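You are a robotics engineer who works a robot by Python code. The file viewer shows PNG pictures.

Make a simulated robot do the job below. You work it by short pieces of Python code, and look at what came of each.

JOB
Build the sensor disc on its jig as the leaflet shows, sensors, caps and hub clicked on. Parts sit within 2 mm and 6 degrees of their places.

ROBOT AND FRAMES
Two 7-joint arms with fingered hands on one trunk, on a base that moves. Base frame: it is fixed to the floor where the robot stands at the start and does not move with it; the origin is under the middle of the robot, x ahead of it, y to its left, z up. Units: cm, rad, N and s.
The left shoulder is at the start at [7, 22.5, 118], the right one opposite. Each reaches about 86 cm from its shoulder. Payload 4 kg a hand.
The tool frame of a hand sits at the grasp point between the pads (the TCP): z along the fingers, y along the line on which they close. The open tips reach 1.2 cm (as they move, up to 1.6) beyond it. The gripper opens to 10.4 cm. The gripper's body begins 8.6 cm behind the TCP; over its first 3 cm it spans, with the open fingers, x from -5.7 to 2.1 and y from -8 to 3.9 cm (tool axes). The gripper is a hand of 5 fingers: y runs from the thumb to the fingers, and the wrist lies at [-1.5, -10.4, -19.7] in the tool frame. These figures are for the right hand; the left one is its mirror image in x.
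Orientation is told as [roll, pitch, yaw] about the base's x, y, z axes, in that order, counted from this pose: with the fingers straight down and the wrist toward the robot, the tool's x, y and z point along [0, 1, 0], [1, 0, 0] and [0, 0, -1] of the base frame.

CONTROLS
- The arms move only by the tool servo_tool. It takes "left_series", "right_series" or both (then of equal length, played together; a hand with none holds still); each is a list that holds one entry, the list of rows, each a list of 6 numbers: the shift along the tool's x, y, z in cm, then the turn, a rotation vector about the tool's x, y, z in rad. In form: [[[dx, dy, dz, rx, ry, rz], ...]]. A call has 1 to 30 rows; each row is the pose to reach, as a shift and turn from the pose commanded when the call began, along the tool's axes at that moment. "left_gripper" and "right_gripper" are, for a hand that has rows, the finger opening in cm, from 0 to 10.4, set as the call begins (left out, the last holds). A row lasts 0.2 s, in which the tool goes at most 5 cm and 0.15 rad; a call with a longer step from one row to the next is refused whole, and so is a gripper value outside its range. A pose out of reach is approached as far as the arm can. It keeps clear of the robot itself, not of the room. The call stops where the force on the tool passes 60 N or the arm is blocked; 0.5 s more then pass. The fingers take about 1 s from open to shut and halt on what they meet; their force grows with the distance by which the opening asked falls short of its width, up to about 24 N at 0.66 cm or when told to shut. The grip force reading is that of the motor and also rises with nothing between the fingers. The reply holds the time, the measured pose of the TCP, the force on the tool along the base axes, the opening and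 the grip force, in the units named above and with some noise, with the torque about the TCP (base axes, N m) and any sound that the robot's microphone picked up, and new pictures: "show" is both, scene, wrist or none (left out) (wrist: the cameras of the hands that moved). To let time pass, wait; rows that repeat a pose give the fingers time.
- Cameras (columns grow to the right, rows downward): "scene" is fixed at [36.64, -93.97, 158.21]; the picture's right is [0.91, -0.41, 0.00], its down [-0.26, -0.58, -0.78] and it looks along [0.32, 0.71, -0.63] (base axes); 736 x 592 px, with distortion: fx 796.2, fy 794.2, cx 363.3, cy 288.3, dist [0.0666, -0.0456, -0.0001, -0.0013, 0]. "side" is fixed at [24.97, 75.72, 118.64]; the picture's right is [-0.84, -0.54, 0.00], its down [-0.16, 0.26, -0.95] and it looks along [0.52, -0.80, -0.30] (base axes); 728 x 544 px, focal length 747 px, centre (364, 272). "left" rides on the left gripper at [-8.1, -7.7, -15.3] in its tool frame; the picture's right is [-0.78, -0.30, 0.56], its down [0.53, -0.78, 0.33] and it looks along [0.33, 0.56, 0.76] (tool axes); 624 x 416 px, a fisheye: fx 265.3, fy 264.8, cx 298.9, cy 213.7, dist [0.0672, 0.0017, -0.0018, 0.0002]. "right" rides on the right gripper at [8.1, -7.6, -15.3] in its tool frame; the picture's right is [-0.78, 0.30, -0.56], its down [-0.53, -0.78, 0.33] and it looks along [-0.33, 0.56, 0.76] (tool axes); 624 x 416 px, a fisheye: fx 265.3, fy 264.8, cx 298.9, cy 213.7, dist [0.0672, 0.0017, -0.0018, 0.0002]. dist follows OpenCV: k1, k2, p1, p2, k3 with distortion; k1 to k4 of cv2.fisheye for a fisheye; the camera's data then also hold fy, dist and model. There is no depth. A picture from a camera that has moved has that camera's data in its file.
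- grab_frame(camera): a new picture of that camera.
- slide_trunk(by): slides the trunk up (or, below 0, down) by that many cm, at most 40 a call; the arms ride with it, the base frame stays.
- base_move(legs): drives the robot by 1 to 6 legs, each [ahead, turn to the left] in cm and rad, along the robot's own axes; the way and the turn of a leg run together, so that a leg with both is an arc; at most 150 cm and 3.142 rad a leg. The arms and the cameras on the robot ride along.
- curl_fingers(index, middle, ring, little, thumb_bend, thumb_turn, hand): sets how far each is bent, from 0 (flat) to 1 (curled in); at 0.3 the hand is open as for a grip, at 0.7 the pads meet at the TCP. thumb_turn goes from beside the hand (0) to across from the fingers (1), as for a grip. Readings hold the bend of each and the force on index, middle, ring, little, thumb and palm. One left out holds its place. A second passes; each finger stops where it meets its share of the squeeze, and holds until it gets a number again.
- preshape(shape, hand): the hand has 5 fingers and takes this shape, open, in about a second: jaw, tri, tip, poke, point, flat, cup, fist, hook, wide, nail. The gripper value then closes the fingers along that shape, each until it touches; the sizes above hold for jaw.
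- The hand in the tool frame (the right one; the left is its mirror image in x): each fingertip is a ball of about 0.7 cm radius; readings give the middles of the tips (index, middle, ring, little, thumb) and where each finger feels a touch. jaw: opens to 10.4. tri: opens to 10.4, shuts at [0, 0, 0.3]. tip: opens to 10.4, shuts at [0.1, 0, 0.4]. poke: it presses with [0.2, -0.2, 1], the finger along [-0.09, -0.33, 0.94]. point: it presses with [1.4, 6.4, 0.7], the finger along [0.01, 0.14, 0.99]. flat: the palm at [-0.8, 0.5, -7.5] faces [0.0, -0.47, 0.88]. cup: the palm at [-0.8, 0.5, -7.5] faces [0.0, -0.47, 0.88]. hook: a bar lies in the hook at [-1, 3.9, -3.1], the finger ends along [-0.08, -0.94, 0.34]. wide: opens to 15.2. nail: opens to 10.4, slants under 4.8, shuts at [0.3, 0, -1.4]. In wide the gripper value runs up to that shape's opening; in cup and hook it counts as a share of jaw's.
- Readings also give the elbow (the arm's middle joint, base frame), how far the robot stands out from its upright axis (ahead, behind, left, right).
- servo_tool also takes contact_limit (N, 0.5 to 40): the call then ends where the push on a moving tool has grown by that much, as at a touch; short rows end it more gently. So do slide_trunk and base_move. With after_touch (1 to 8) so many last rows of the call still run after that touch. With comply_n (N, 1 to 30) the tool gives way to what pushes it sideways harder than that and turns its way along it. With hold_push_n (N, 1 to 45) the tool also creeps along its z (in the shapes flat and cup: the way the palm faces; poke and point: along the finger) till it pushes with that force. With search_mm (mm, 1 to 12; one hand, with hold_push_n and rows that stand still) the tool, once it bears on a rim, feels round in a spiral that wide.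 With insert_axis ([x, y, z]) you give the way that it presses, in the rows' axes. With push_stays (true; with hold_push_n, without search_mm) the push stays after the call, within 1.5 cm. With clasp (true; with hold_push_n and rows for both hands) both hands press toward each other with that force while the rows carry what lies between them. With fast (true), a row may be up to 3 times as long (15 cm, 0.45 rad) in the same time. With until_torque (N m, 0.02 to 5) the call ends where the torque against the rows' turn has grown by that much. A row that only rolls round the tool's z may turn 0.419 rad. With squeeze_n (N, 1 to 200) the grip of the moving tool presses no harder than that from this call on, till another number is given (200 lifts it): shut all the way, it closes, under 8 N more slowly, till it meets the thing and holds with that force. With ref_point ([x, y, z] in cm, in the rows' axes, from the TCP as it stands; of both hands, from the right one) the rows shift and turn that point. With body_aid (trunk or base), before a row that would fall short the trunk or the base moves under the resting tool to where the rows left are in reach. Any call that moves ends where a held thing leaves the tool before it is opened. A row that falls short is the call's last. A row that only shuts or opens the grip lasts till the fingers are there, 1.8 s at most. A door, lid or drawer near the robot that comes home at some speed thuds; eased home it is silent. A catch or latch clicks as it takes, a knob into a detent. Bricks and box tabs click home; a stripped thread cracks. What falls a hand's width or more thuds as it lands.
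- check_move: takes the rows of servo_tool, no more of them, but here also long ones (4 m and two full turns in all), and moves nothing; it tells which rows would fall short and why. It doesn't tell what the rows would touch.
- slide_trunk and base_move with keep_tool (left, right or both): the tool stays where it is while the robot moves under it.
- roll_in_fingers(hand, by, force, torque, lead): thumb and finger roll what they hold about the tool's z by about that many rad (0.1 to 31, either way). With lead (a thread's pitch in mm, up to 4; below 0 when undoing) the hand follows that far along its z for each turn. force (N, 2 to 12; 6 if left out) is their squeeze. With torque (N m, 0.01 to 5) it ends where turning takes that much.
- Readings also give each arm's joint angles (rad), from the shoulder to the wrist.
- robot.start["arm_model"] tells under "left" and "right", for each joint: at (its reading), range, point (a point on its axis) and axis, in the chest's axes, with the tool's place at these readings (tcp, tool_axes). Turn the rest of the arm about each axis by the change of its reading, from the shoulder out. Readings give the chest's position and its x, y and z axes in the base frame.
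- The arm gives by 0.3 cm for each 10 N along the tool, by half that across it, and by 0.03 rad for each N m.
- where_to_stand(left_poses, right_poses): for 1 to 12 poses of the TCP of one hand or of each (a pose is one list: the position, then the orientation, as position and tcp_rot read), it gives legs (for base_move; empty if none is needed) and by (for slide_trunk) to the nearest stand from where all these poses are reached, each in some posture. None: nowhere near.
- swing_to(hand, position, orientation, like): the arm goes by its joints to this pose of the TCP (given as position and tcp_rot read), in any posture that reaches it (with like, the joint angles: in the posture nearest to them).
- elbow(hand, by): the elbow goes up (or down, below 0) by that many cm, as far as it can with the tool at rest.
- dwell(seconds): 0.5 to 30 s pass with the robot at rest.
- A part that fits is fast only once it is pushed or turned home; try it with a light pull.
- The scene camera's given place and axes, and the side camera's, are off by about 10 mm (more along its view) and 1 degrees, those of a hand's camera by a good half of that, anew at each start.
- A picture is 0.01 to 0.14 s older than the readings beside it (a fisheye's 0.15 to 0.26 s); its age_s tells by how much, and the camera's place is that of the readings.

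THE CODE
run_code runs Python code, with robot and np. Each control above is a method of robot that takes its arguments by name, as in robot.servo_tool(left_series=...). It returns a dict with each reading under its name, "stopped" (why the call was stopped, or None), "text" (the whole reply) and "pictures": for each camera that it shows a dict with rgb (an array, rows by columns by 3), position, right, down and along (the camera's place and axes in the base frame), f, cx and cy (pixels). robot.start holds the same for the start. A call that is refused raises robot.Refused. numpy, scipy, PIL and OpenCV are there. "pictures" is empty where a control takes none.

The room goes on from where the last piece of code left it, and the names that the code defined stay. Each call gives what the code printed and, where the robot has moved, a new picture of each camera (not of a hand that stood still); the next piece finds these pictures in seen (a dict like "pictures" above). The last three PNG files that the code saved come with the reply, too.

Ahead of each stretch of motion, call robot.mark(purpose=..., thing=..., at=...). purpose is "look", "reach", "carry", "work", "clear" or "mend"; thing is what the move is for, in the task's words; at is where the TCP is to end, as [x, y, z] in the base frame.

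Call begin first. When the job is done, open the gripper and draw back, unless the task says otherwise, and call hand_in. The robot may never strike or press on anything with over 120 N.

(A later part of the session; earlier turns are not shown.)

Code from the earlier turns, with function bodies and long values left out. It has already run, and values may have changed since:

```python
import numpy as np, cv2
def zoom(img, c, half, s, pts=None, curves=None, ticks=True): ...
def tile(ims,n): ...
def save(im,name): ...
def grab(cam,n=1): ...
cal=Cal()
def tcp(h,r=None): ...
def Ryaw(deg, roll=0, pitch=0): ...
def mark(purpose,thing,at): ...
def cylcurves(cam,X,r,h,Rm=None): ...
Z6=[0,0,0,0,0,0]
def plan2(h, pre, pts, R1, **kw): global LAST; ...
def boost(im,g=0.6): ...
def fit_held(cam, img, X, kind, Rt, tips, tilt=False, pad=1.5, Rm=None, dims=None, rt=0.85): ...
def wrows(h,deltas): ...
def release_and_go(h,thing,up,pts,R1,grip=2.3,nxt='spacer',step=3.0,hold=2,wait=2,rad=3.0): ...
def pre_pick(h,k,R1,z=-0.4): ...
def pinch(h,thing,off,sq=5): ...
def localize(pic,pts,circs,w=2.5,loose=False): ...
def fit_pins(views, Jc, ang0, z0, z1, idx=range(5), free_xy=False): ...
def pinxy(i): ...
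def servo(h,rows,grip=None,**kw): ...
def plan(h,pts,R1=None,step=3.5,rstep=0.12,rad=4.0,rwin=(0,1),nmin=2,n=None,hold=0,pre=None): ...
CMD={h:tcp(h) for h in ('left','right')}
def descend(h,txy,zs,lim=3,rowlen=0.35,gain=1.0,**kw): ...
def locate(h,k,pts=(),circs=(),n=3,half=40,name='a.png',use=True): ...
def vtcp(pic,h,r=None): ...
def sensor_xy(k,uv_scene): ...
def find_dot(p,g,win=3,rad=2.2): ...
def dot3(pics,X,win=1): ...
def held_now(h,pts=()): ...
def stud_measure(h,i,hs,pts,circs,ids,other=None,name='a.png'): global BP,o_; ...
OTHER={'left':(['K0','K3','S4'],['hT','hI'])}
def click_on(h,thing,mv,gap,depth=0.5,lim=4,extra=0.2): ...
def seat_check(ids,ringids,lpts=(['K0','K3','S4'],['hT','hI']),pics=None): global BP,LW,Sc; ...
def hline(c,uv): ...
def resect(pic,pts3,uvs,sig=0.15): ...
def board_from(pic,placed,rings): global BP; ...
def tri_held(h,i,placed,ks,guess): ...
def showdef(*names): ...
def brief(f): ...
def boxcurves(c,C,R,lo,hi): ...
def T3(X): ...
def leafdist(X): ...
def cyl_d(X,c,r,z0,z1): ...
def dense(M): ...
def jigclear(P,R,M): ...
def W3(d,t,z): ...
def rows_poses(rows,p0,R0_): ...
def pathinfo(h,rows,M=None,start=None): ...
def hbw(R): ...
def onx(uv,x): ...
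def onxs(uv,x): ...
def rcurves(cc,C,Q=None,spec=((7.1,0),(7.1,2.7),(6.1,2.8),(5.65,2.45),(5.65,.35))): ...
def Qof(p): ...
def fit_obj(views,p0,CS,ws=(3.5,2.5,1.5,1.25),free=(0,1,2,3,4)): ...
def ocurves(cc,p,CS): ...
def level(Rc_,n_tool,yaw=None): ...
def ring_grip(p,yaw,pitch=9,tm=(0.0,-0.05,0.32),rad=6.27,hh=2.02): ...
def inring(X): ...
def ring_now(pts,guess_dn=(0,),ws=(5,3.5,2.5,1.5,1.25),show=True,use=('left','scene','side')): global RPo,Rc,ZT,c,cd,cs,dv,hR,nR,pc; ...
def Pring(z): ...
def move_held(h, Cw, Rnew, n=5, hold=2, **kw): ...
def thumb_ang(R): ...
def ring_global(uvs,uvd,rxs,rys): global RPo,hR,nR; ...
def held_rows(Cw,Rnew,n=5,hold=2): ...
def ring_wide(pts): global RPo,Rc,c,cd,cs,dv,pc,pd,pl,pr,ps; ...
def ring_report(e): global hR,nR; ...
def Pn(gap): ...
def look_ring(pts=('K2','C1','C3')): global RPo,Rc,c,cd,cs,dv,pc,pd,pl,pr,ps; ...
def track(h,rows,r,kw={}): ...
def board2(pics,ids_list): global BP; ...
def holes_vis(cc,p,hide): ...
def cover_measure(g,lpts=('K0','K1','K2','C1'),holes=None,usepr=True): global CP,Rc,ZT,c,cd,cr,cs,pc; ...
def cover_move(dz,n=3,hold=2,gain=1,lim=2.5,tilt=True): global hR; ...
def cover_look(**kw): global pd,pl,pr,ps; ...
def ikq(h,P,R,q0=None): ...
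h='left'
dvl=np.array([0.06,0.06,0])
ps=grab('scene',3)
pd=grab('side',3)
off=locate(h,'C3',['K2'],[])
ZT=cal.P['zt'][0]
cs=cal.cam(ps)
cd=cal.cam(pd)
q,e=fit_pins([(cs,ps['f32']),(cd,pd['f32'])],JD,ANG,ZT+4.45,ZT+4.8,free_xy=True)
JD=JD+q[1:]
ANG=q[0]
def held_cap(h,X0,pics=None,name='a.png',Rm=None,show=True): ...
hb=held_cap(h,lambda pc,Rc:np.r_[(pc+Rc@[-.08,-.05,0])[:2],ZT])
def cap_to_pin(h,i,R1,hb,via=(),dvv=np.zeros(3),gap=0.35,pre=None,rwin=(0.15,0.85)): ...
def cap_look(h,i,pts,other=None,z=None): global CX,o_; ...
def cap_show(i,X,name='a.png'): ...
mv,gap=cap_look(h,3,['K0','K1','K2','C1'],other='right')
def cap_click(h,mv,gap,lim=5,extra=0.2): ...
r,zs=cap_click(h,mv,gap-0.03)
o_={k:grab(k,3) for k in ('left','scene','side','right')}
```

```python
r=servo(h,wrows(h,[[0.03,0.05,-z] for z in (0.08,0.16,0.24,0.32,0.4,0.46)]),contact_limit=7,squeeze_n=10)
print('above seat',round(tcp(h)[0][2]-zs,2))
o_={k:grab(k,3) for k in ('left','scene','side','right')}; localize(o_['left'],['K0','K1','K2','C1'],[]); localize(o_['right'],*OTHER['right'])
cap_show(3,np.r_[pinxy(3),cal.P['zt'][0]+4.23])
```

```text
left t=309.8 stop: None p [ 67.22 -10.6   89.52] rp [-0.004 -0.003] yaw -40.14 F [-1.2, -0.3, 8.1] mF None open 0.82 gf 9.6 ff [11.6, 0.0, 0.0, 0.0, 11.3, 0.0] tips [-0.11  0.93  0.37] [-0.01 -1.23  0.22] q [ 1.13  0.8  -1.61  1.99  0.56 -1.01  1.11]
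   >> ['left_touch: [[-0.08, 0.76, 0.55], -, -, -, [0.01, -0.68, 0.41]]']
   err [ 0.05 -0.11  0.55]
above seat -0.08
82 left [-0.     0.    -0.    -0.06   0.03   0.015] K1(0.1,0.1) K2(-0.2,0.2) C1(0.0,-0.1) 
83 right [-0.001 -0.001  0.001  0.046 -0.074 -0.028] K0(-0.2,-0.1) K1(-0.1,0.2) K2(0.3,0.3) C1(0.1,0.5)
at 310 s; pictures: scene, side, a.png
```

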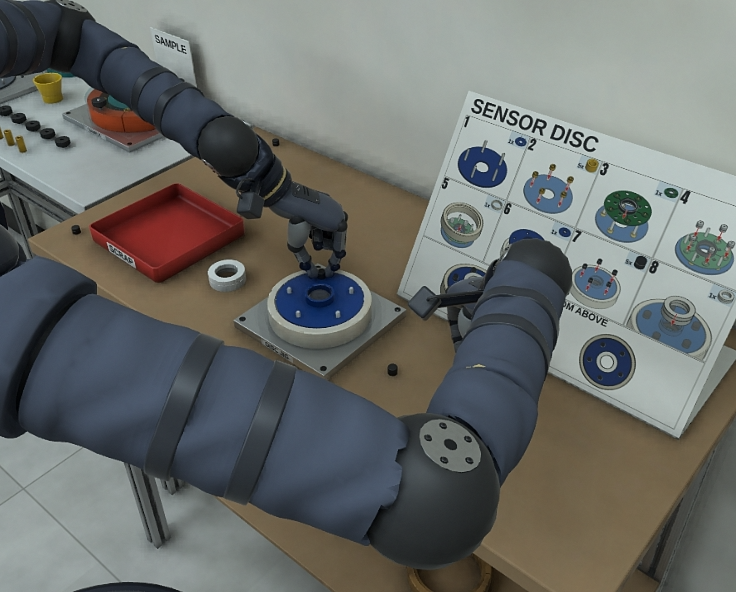

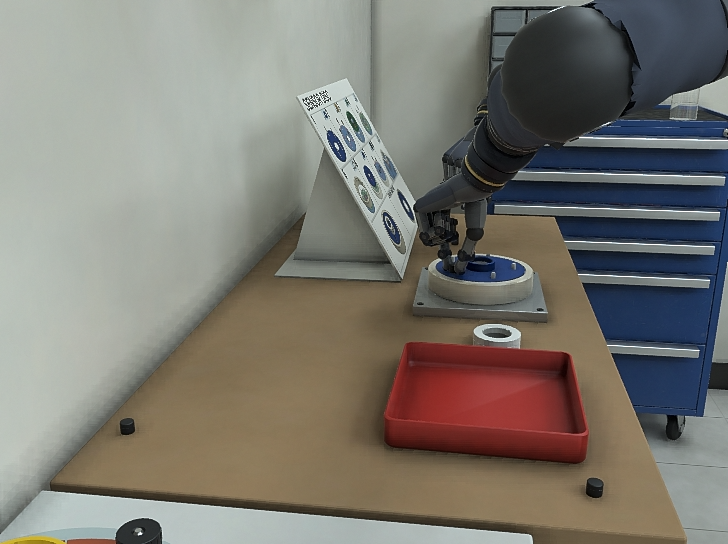

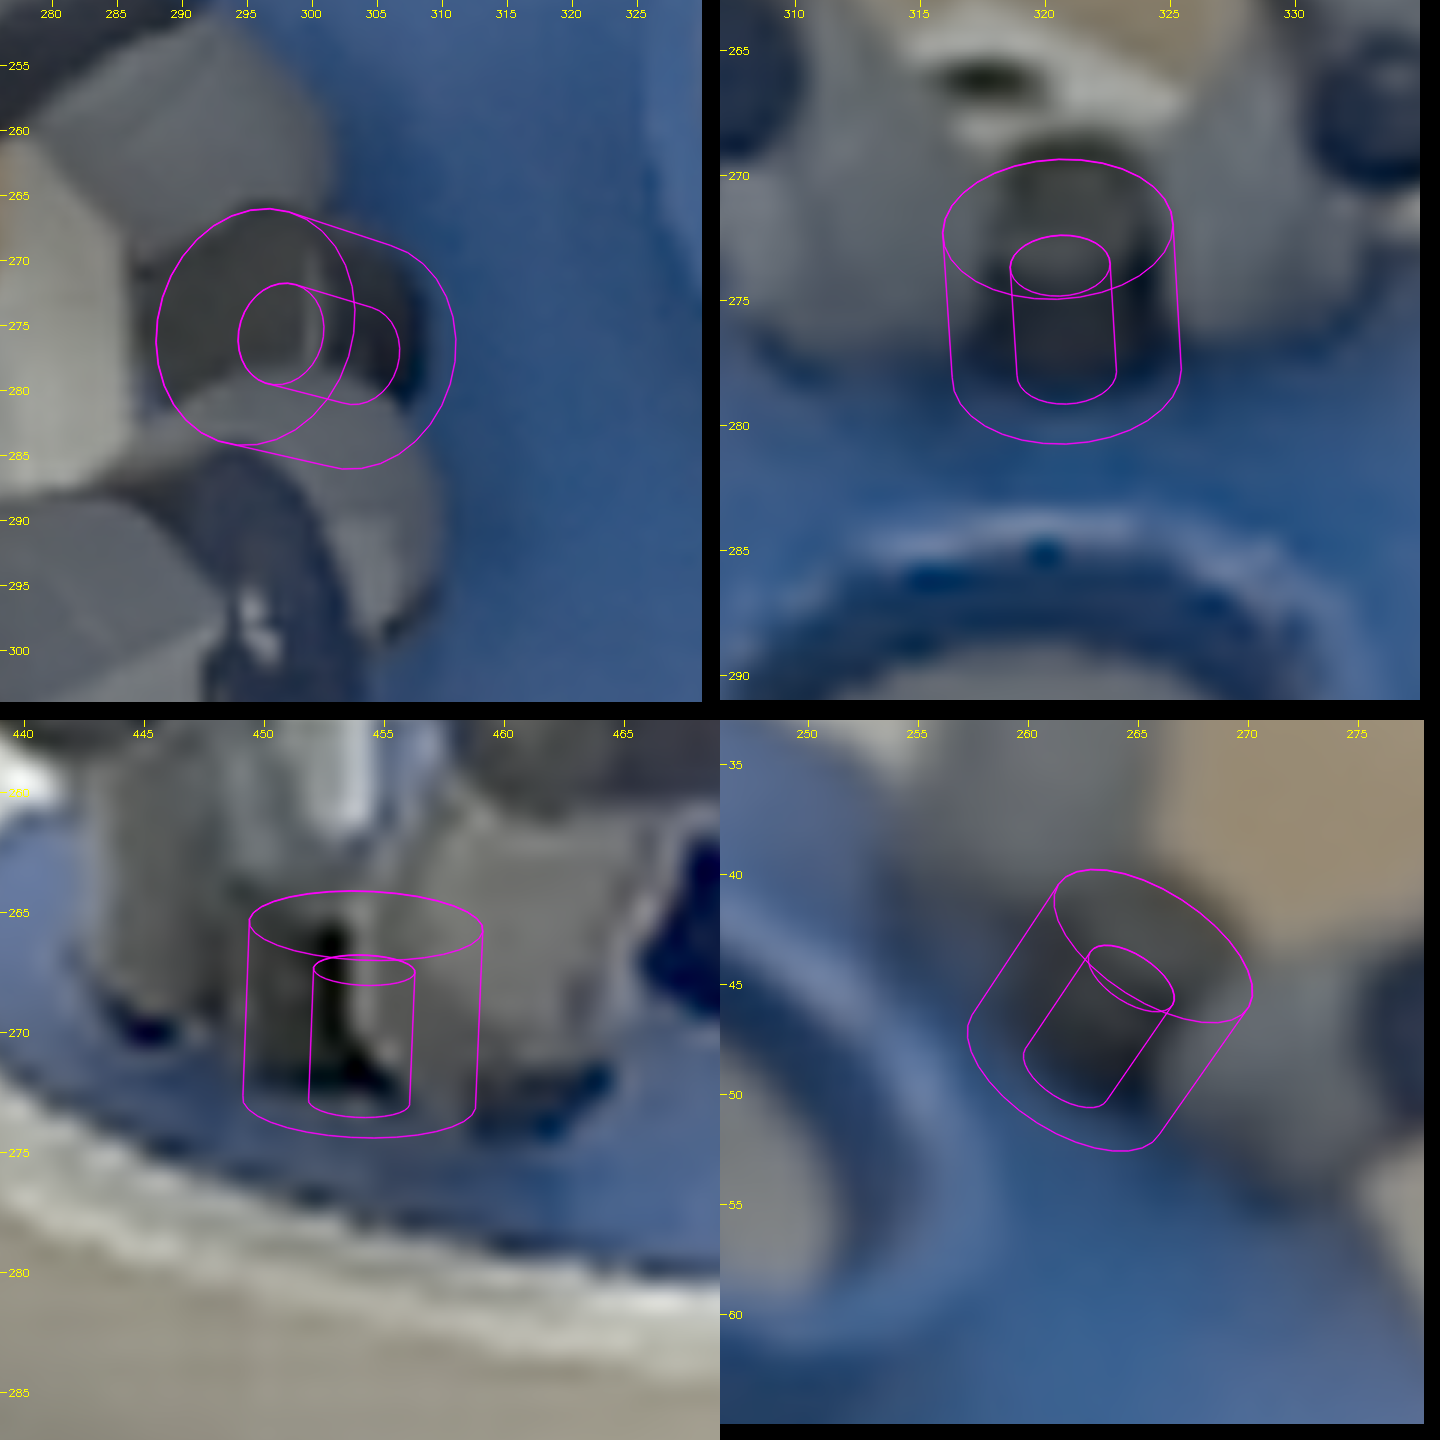

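```python
import inspect
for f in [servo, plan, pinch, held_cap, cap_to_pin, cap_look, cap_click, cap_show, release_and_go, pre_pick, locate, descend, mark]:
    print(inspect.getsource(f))
print(tcp('left'), CMD['left'])
```

```text
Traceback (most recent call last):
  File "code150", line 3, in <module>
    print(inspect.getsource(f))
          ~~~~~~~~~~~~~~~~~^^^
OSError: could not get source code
at 310 s; pictures: none, as the robot has not moved
```

```python
import inspect
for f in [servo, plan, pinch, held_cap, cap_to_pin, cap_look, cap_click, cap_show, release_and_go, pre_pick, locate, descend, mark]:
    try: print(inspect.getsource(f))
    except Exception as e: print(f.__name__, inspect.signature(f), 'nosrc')
print(tcp('left'), CMD['left'])
```

```text
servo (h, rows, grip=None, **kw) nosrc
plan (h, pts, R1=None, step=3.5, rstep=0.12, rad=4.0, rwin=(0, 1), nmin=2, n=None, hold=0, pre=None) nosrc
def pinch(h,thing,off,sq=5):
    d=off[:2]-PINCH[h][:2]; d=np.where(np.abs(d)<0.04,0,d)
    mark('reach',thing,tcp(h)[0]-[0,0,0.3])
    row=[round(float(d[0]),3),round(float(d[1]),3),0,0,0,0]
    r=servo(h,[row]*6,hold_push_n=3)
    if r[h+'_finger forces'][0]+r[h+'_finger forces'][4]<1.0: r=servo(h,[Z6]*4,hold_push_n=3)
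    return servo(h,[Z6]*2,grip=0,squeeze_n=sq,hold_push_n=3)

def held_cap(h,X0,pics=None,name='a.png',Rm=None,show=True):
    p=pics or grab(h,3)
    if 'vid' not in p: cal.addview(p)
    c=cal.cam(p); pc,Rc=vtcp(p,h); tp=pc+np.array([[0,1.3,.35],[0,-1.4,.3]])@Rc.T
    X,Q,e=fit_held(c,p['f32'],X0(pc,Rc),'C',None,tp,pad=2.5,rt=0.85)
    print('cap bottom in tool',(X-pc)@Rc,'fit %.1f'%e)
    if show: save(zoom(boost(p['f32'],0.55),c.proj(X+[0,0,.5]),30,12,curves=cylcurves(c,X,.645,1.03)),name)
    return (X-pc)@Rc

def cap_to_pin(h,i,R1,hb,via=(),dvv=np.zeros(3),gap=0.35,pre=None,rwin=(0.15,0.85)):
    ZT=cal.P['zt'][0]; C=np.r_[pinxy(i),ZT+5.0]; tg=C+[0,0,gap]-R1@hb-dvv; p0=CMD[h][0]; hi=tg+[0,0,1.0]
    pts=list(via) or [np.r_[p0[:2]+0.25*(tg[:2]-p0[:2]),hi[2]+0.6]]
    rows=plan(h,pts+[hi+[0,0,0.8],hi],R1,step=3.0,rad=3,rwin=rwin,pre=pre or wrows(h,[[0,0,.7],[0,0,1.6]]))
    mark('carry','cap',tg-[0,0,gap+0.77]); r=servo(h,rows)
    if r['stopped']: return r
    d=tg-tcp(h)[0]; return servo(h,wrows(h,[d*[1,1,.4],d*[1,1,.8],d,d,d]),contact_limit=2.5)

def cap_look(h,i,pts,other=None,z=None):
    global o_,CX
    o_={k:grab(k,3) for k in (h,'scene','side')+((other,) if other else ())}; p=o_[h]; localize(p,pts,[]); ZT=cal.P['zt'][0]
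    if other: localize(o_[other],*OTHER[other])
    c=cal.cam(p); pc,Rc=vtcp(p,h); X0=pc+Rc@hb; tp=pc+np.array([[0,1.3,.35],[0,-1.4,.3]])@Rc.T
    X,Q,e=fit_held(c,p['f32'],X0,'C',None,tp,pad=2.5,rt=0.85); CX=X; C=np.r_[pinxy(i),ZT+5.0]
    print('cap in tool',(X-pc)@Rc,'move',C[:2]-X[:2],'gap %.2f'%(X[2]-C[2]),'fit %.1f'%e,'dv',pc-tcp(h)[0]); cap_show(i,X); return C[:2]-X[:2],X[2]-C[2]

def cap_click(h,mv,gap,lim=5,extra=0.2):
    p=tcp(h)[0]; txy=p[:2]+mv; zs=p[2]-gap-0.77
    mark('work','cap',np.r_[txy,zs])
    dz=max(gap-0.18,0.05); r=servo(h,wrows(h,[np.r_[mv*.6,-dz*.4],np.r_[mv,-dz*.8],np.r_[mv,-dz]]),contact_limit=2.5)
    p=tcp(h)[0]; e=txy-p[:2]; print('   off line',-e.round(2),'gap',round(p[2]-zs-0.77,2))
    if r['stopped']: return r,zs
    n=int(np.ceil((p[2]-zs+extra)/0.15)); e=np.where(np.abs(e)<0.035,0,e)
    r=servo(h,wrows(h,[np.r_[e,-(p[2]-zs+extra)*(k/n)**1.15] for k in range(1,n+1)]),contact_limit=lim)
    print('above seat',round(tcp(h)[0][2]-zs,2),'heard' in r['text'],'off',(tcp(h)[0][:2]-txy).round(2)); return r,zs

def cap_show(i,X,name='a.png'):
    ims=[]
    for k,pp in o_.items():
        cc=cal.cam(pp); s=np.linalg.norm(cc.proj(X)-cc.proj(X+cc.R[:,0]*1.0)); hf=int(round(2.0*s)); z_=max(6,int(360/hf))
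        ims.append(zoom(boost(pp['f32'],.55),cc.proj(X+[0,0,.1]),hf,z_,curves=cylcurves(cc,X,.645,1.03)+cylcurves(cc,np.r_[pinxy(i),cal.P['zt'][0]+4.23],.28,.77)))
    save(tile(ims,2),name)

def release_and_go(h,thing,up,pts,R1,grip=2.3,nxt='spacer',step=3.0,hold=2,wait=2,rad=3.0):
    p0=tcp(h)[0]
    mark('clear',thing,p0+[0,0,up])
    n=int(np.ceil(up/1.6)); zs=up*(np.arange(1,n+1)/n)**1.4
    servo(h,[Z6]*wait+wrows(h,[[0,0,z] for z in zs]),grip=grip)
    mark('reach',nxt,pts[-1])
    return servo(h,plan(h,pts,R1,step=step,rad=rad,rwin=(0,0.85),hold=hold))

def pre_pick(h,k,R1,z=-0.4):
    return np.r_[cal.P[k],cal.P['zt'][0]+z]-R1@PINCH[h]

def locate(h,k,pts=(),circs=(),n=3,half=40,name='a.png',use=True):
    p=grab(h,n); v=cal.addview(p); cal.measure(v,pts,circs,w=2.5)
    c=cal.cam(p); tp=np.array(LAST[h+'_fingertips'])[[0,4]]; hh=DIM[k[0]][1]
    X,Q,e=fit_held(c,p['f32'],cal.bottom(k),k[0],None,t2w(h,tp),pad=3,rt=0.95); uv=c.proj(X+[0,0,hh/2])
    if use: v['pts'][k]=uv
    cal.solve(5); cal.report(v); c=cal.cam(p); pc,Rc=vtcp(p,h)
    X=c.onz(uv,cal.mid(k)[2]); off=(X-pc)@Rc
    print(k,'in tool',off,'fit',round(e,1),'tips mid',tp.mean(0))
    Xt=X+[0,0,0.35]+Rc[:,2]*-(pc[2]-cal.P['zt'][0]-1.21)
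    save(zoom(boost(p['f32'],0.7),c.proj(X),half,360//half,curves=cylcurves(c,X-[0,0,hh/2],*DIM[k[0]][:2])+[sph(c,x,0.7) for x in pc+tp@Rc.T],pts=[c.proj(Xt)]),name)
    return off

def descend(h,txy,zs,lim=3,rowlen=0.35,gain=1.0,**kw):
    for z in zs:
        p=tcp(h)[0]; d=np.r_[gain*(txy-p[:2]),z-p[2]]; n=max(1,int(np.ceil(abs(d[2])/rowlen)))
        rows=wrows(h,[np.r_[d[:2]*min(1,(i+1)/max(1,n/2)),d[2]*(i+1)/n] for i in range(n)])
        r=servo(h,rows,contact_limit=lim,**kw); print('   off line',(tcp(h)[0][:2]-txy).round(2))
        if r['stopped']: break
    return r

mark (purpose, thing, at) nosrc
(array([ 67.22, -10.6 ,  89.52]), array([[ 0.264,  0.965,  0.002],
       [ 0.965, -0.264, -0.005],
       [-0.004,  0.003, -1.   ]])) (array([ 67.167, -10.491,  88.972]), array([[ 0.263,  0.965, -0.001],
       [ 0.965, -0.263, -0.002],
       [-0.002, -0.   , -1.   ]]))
at 310 s; pictures: none, as the robot has not moved
```

```python
print(LAST['text'])
o_={k:grab(k,3) for k in ('left','scene','side','right')}
ZT=cal.P['zt'][0]
X=np.r_[pinxy(3),ZT+4.23+0.2]
cap_show(3,X)
save(tile([o_['left']['rgb'],o_['right']['rgb']],2),'b.png')
```

```text
time: 309.8
left_position: [67.22, -10.6, 89.52]
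left_tcp_rot: [-0.004, -0.003, -0.267]
left_force: [-1.2, -0.3, 8.1]
left_wrist_torque: [-0.01, -0.01, 0.0]
left_opening: 0.82
left_grasp_force: 9.6
left_shape: tip
left_bend: [0.67, 1.0, 1.0, 1.0, 0.65, 1.0]
left_finger forces: [11.6, 0.0, 0.0, 0.0, 11.3, 0.0]
left_fingertips: [[-0.11, 0.93, 0.37], [0.8, -0.2, -5.8], [2.47, -0.51, -6.59], [3.66, -0.56, -7.11], [-0.01, -1.23, 0.22]]
left_touch: [[-0.08, 0.76, 0.55], -, -, -, [0.01, -0.68, 0.41]]
left_joint angles: [1.131, 0.796, -1.613, 1.986, 0.559, -1.012, 1.11]
left_elbow: [43.52, 20.67, 115.98]
right_position: [75.72, -35.51, 90.84]
right_tcp_rot: [0.0, -0.002, 1.394]
right_force: [0.3, -0.4, 0.1]
right_wrist_torque: [-0.01, -0.02, 0.0]
right_opening: 1.88
right_grasp_force: 0.0
right_shape: tip
right_bend: [0.61, 0.93, 0.95, 0.96, 0.63, 1.0]
right_finger forces: [0.0, 0.0, 0.0, 0.0, 0.1, 0.0]
right_fingertips: [[0.02, 1.79, 0.33], [-0.91, -0.43, -4.8], [-2.39, -0.67, -5.56], [-3.65, -0.78, -6.2], [0.01, -1.87, 0.31]]
right_joint angles: [1.122, 0.73, -1.37, 1.45, 1.695, -0.92, -0.775]
right_elbow: [52.85, -66.61, 115.54]
left joints allow a turn about the tool's z of: [0.698, -2.094]
trunk travel left (down, up): [-75.9, 18.1]
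robot x, y, heading: [18.65, -26.61, 0.088]
stands out: [62.8, 27.0, 51.1, 50.4]
chest position: [18.55, -26.41, 126.53]
chest axes: [[0.9961, 0.0881, 0.001], [-0.0881, 0.9961, 0.0001], [-0.001, -0.0002, 1.0]]
at 310 s; pictures: a.png, b.png
```

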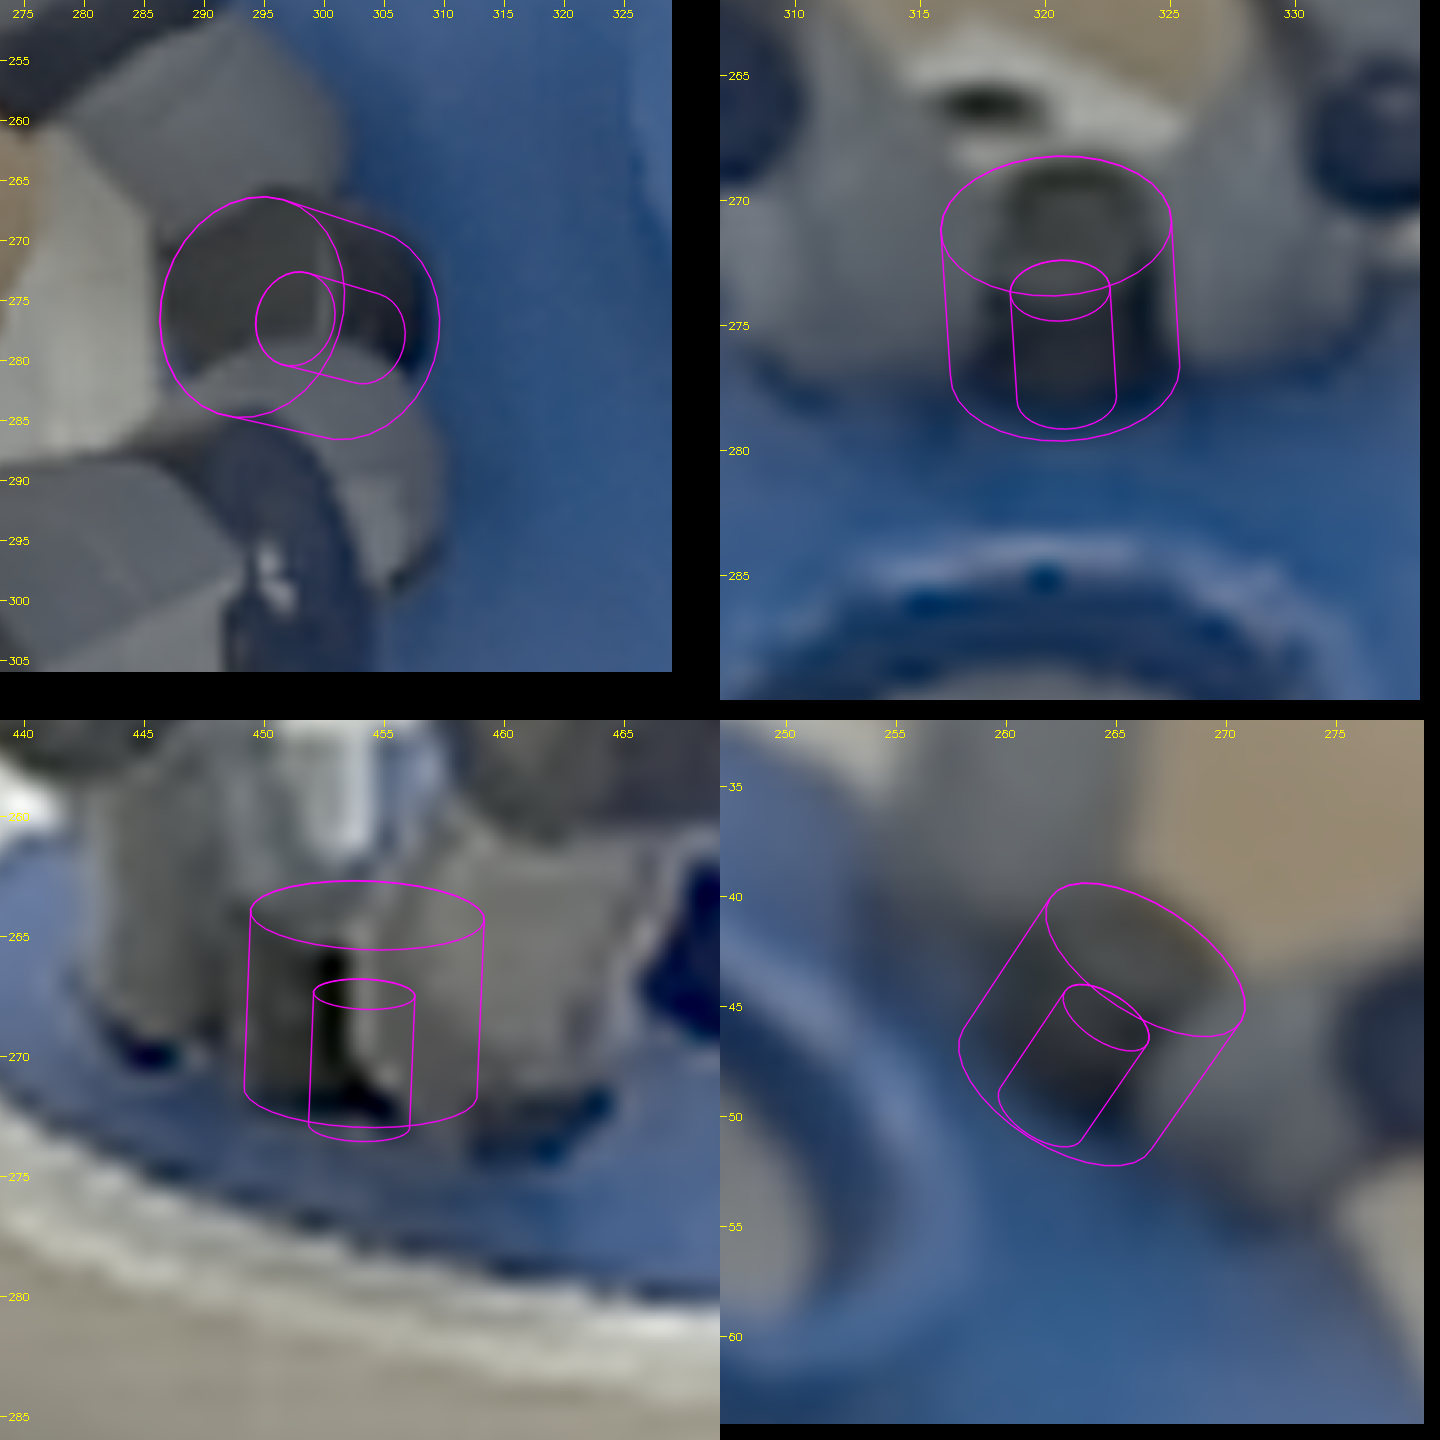

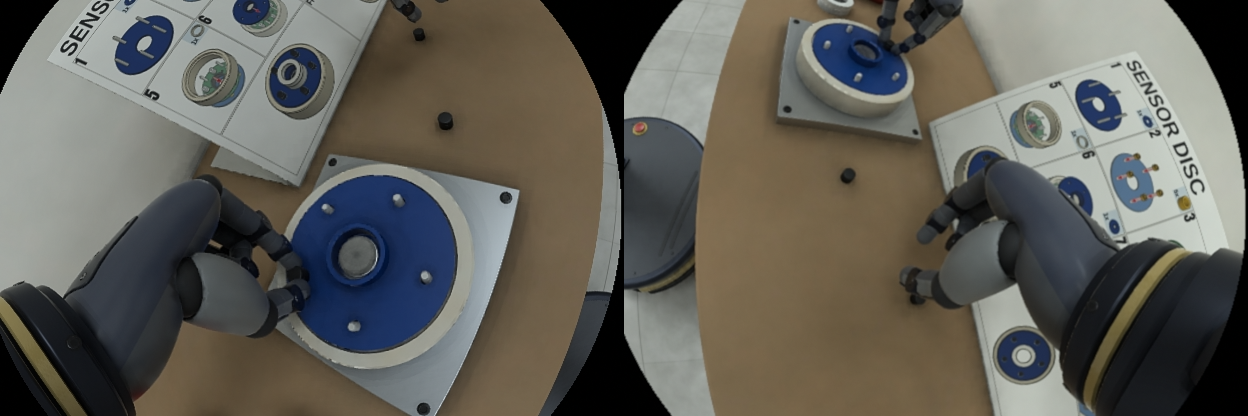

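```python
h='left'
p0=tcp(h)[0].copy(); c0=CMD[h][0].copy(); print(p0,c0)
ztop=ZT+4.23+0.2+1.03+1.12
mark('work','cap',np.r_[p0[:2],ztop-0.2])
up=ztop+0.22-c0[2]; e=(p0[:2]-c0[:2])*0.5
r=servo(h,wrows(h,[np.r_[e*.5,0.4],np.r_[e,0.55],np.r_[e,1.1],np.r_[e,up-0.2],np.r_[e,up]]),grip=1.7)
print(r['stopped'],r['left_fingertips'])
```

```text
[ 67.22 -10.6   89.52] [ 67.167 -10.491  88.972]
left t=311.2 stop: None p [ 67.4  -10.62  90.9 ] rp [-0.004  0.003] yaw -40.08 F [-0.4, -0.1, -0.1] mF None open 1.43 gf 0.0 ff [0.0, 0.1, 0.0, 0.0, 0.0, 0.1] tips [0.06 1.54 0.51] [-0.03 -1.57  0.25] q [ 1.18  0.8  -1.62  2.02  0.6  -1.03  1.11]
   err [ 0.2  -0.07 -0.01]
None [[0.06, 1.54, 0.51], [0.88, -0.4, -4.89], [2.47, -0.65, -5.89], [3.64, -0.81, -6.4], [-0.03, -1.57, 0.25]]
at 311 s; pictures: scene, left, side
```

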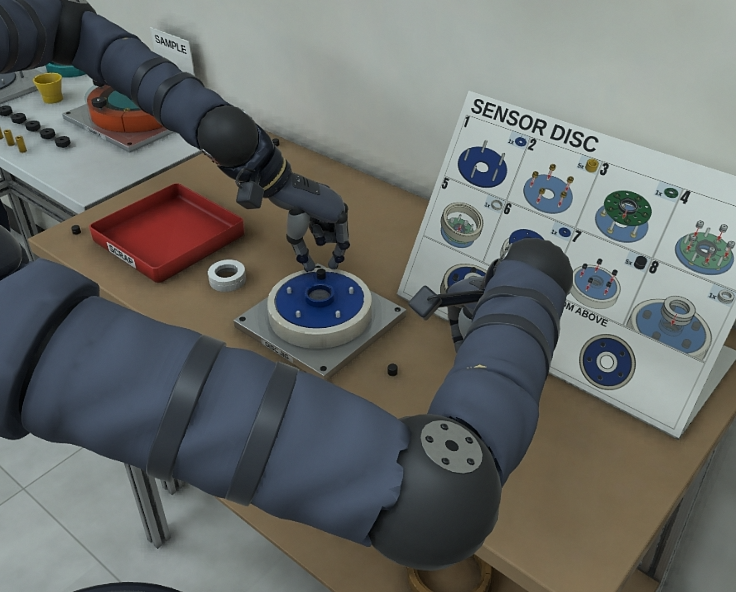

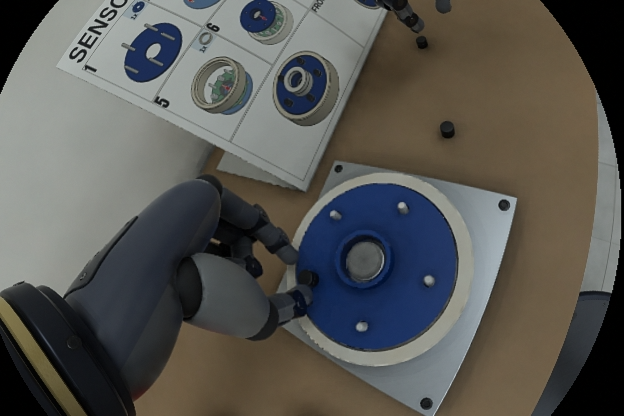

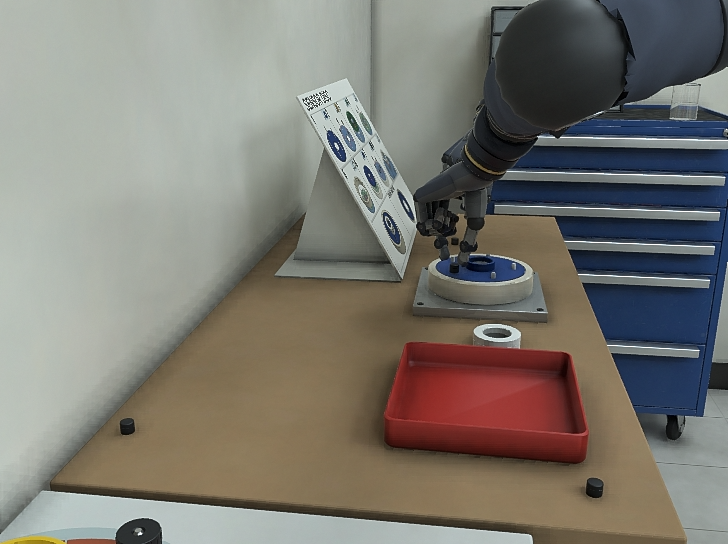

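```python
o_={k:grab(k,4) for k in ('left','scene','side','right')}
localize(o_['left'],['K0','K3'],['hT','hI']); localize(o_['right'],*OTHER['right'])
ZT=cal.P['zt'][0]
X=np.r_[pinxy(3),ZT+4.23+0.2]
cap_show(3,X)
pc,Rc=vtcp(o_['left'],'left'); print(pc,tcp('left')[0],X,(X-pc)@Rc)
```

```text
84 left [-0.    -0.    -0.001  0.03   0.014 -0.028] K0(-0.3,-0.0) K3(0.5,-3.1) 
85 right [-0.002 -0.001  0.001 -0.002 -0.084 -0.061] K0(-0.1,0.1) K1(-0.2,0.1) K2(0.1,0.1) C1(-0.1,0.2) 
[ 67.31  -10.617  90.807] [ 67.4  -10.62  90.9 ] [ 67.132 -10.668  88.539] [-0.09  -0.15   2.268]
at 311 s; pictures: a.png
```

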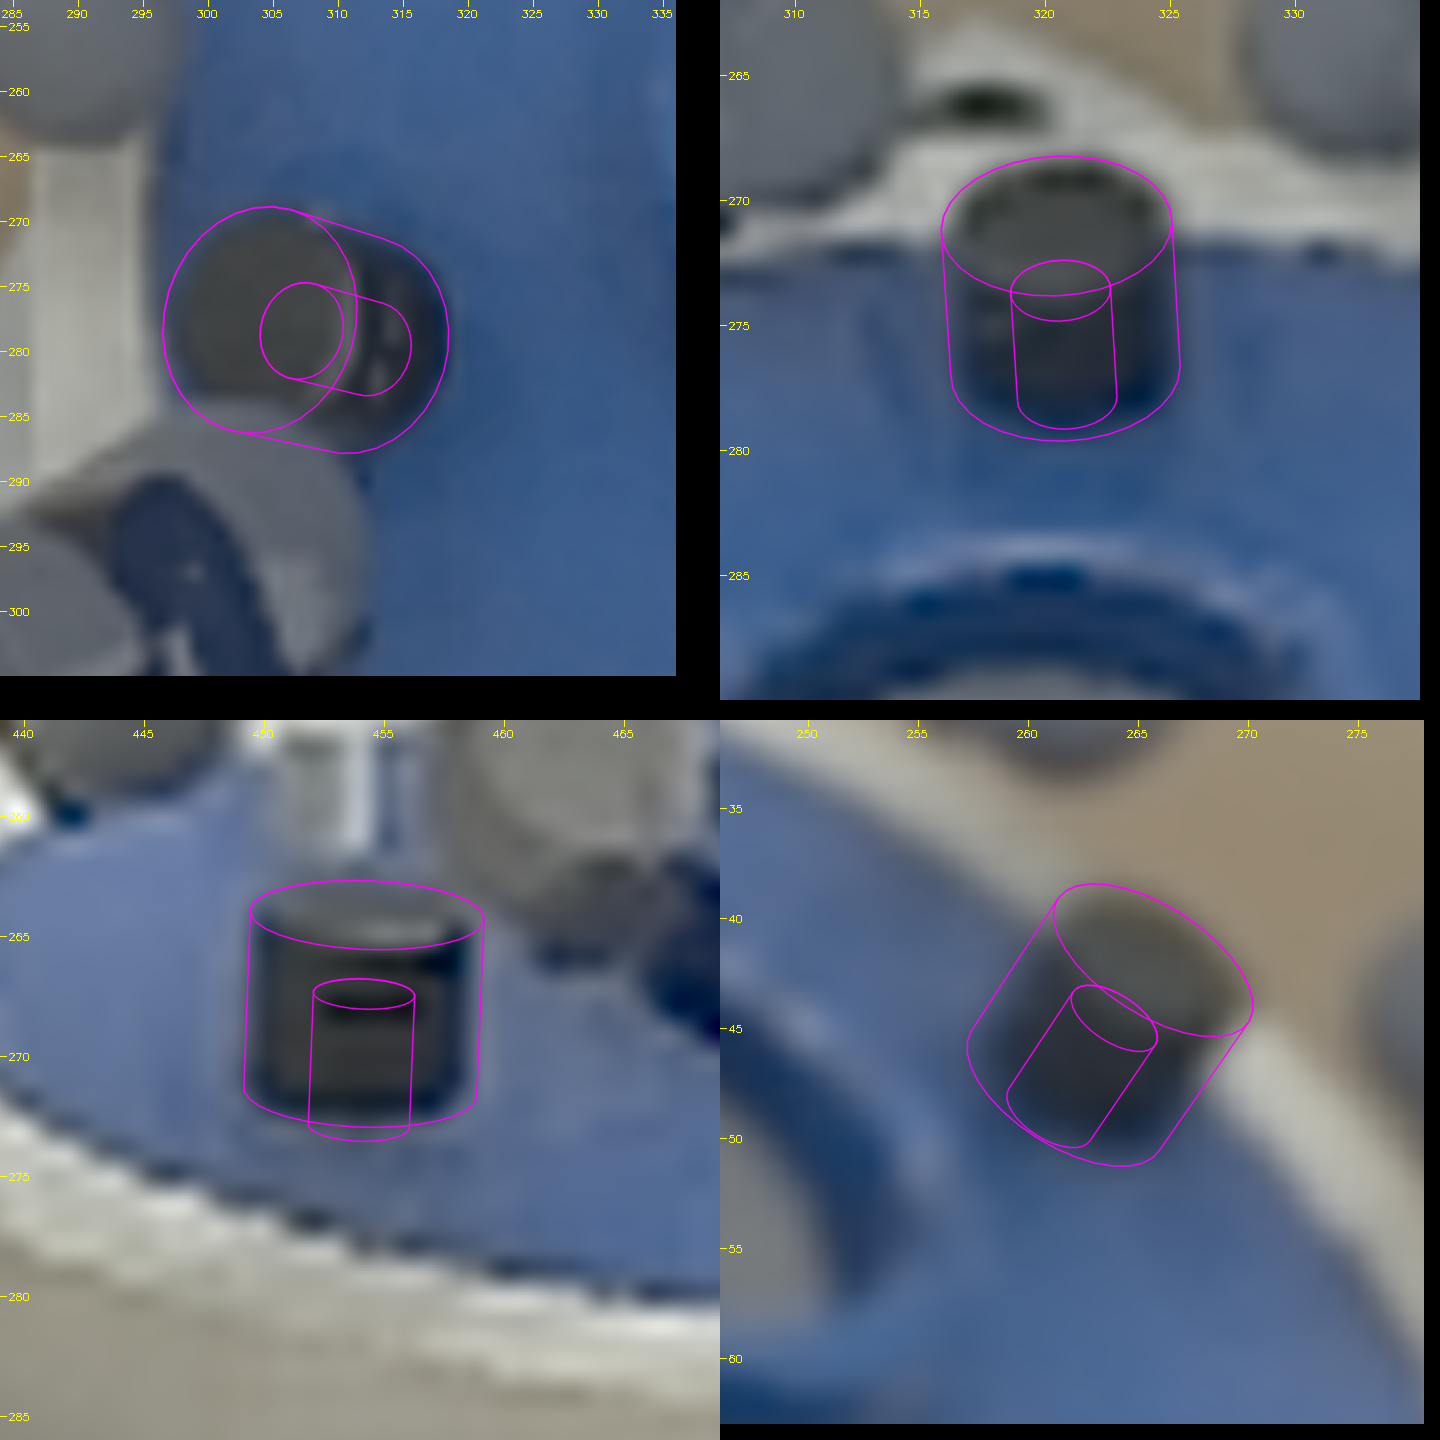

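```python
d=(X-pc); 
r=servo(h,wrows(h,[[d[0]*.8,d[1]*.8,0]]*2),grip=0,squeeze_n=10)
print(r['left_fingertips'],r['left_touch'])
```

```text
left t=312.1 stop: None p [ 67.08 -10.51  90.88] rp [-0.004  0.001] yaw -40.08 F [0.4, 0.8, 0.2] mF None open 0.0 gf 9.6 ff [0.0, 0.0, 0.0, 0.1, 0.1, 0.0] tips [-0.08  0.54  0.46] [-0.01 -0.6   0.33] q [ 1.18  0.81 -1.62  2.02  0.6  -1.04  1.11]
   err [-0.02  0.1  -0.02]
Traceback (most recent call last):
  File "code155", line 3, in <module>
    print(r['left_fingertips'],r['left_touch'])
                               ~^^^^^^^^^^^^^^
KeyError: 'left_touch'
at 312 s; pictures: scene, left, side
```

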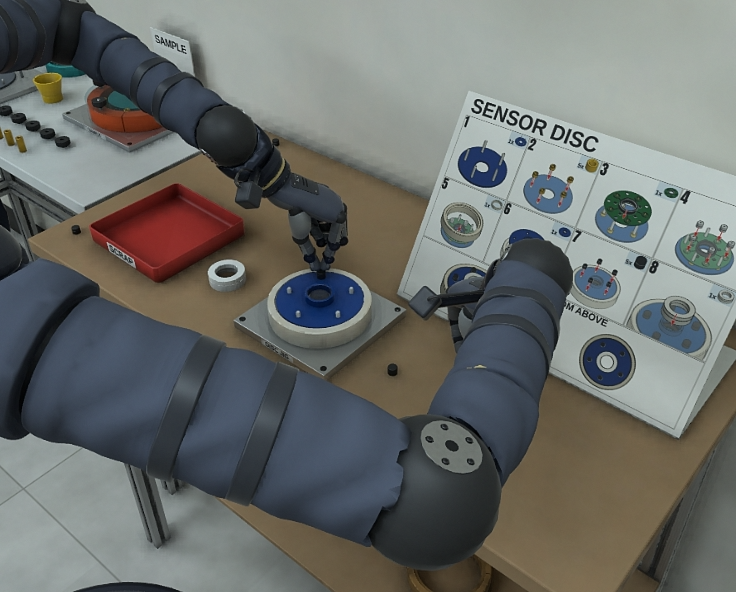

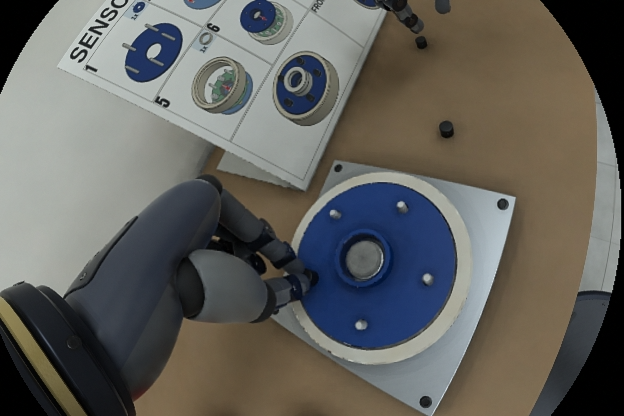

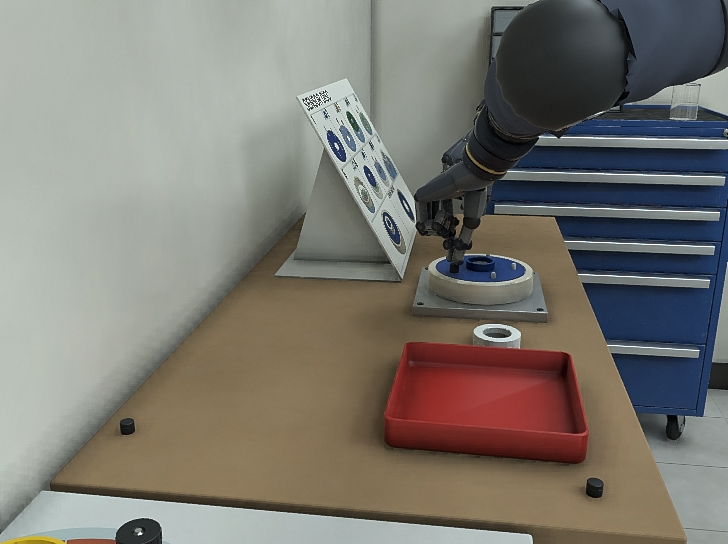

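```python
r=servo(h,wrows(h,[[0,-0.03,-z] for z in (0.2,0.4,0.55,0.7,0.85,1.0,1.15,1.3)]),contact_limit=16)
print(r['text'])
o_={k:grab(k,3) for k in ('left','scene','side','right')}
cap_show(3,np.r_[pinxy(3),ZT+4.23])
```

```text
left t=314.2 stop: None p [ 67.14 -11.04  90.38] rp [ 0.003 -0.004] yaw -39.97 F [-2.1, -1.3, 13.0] mF None open 0.0 gf 10.0 ff [0.0, 0.1, 0.0, 0.0, 0.0, 0.1] tips [-0.18  0.4   0.39] [ 0.17 -0.46  0.37] q [ 1.16  0.79 -1.62  2.01  0.57 -1.04  1.12]
   >> ['heard: snap']
   err [ 0.05 -0.43  0.78]
time: 314.2
left_position: [67.14, -11.04, 90.38]
left_tcp_rot: [0.003, -0.004, -0.264]
left_force: [-2.1, -1.3, 13.0]
left_wrist_torque: [0.02, 0.06, 0.04]
left_opening: 0.0
left_grasp_force: 10.0
left_shape: tip
left_bend: [0.68, 0.99, 1.0, 1.0, 0.7, 1.0]
left_finger forces: [0.0, 0.1, 0.0, 0.0, 0.0, 0.1]
left_fingertips: [[-0.18, 0.4, 0.39], [0.89, -0.28, -5.68], [2.51, -0.57, -6.27], [3.65, -0.6, -6.86], [0.17, -0.46, 0.37]]
left_joint angles: [1.161, 0.794, -1.621, 2.009, 0.572, -1.037, 1.122]
left_elbow: [44.13, 20.49, 116.07]
right_position: [75.71, -35.57, 90.95]
right_tcp_rot: [0.0, -0.004, 1.394]
right_force: [0.4, -0.2, -0.4]
right_wrist_torque: [0.02, 0.0, 0.01]
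right_opening: 1.88
right_grasp_force: 0.0
right_shape: tip
right_bend: [0.61, 0.93, 0.95, 0.96, 0.63, 1.0]
right_finger forces: [0.0, 0.0, 0.0, 0.0, 0.1, 0.1]
right_fingertips: [[0.02, 1.79, 0.33], [-0.91, -0.43, -4.8], [-2.39, -0.67, -5.56], [-3.65, -0.78, -6.2], [0.01, -1.87, 0.31]]
right_joint angles: [1.126, 0.731, -1.37, 1.454, 1.695, -0.923, -0.771]
right_elbow: [52.85, -66.48, 115.58]
left joints allow a turn about the tool's z of: [0.698, -2.094]
trunk travel left (down, up): [-75.9, 18.1]
robot x, y, heading: [18.65, -26.61, 0.086]
stands out: [62.7, 27.0, 51.1, 50.5]
chest position: [18.5, -26.76, 126.24]
chest axes: [[0.9961, 0.088, 0.0013], [-0.088, 0.9961, 0.0008], [-0.0012, -0.0009, 1.0]]
heard: snap
at 314 s; pictures: scene, left, side, a.png
```

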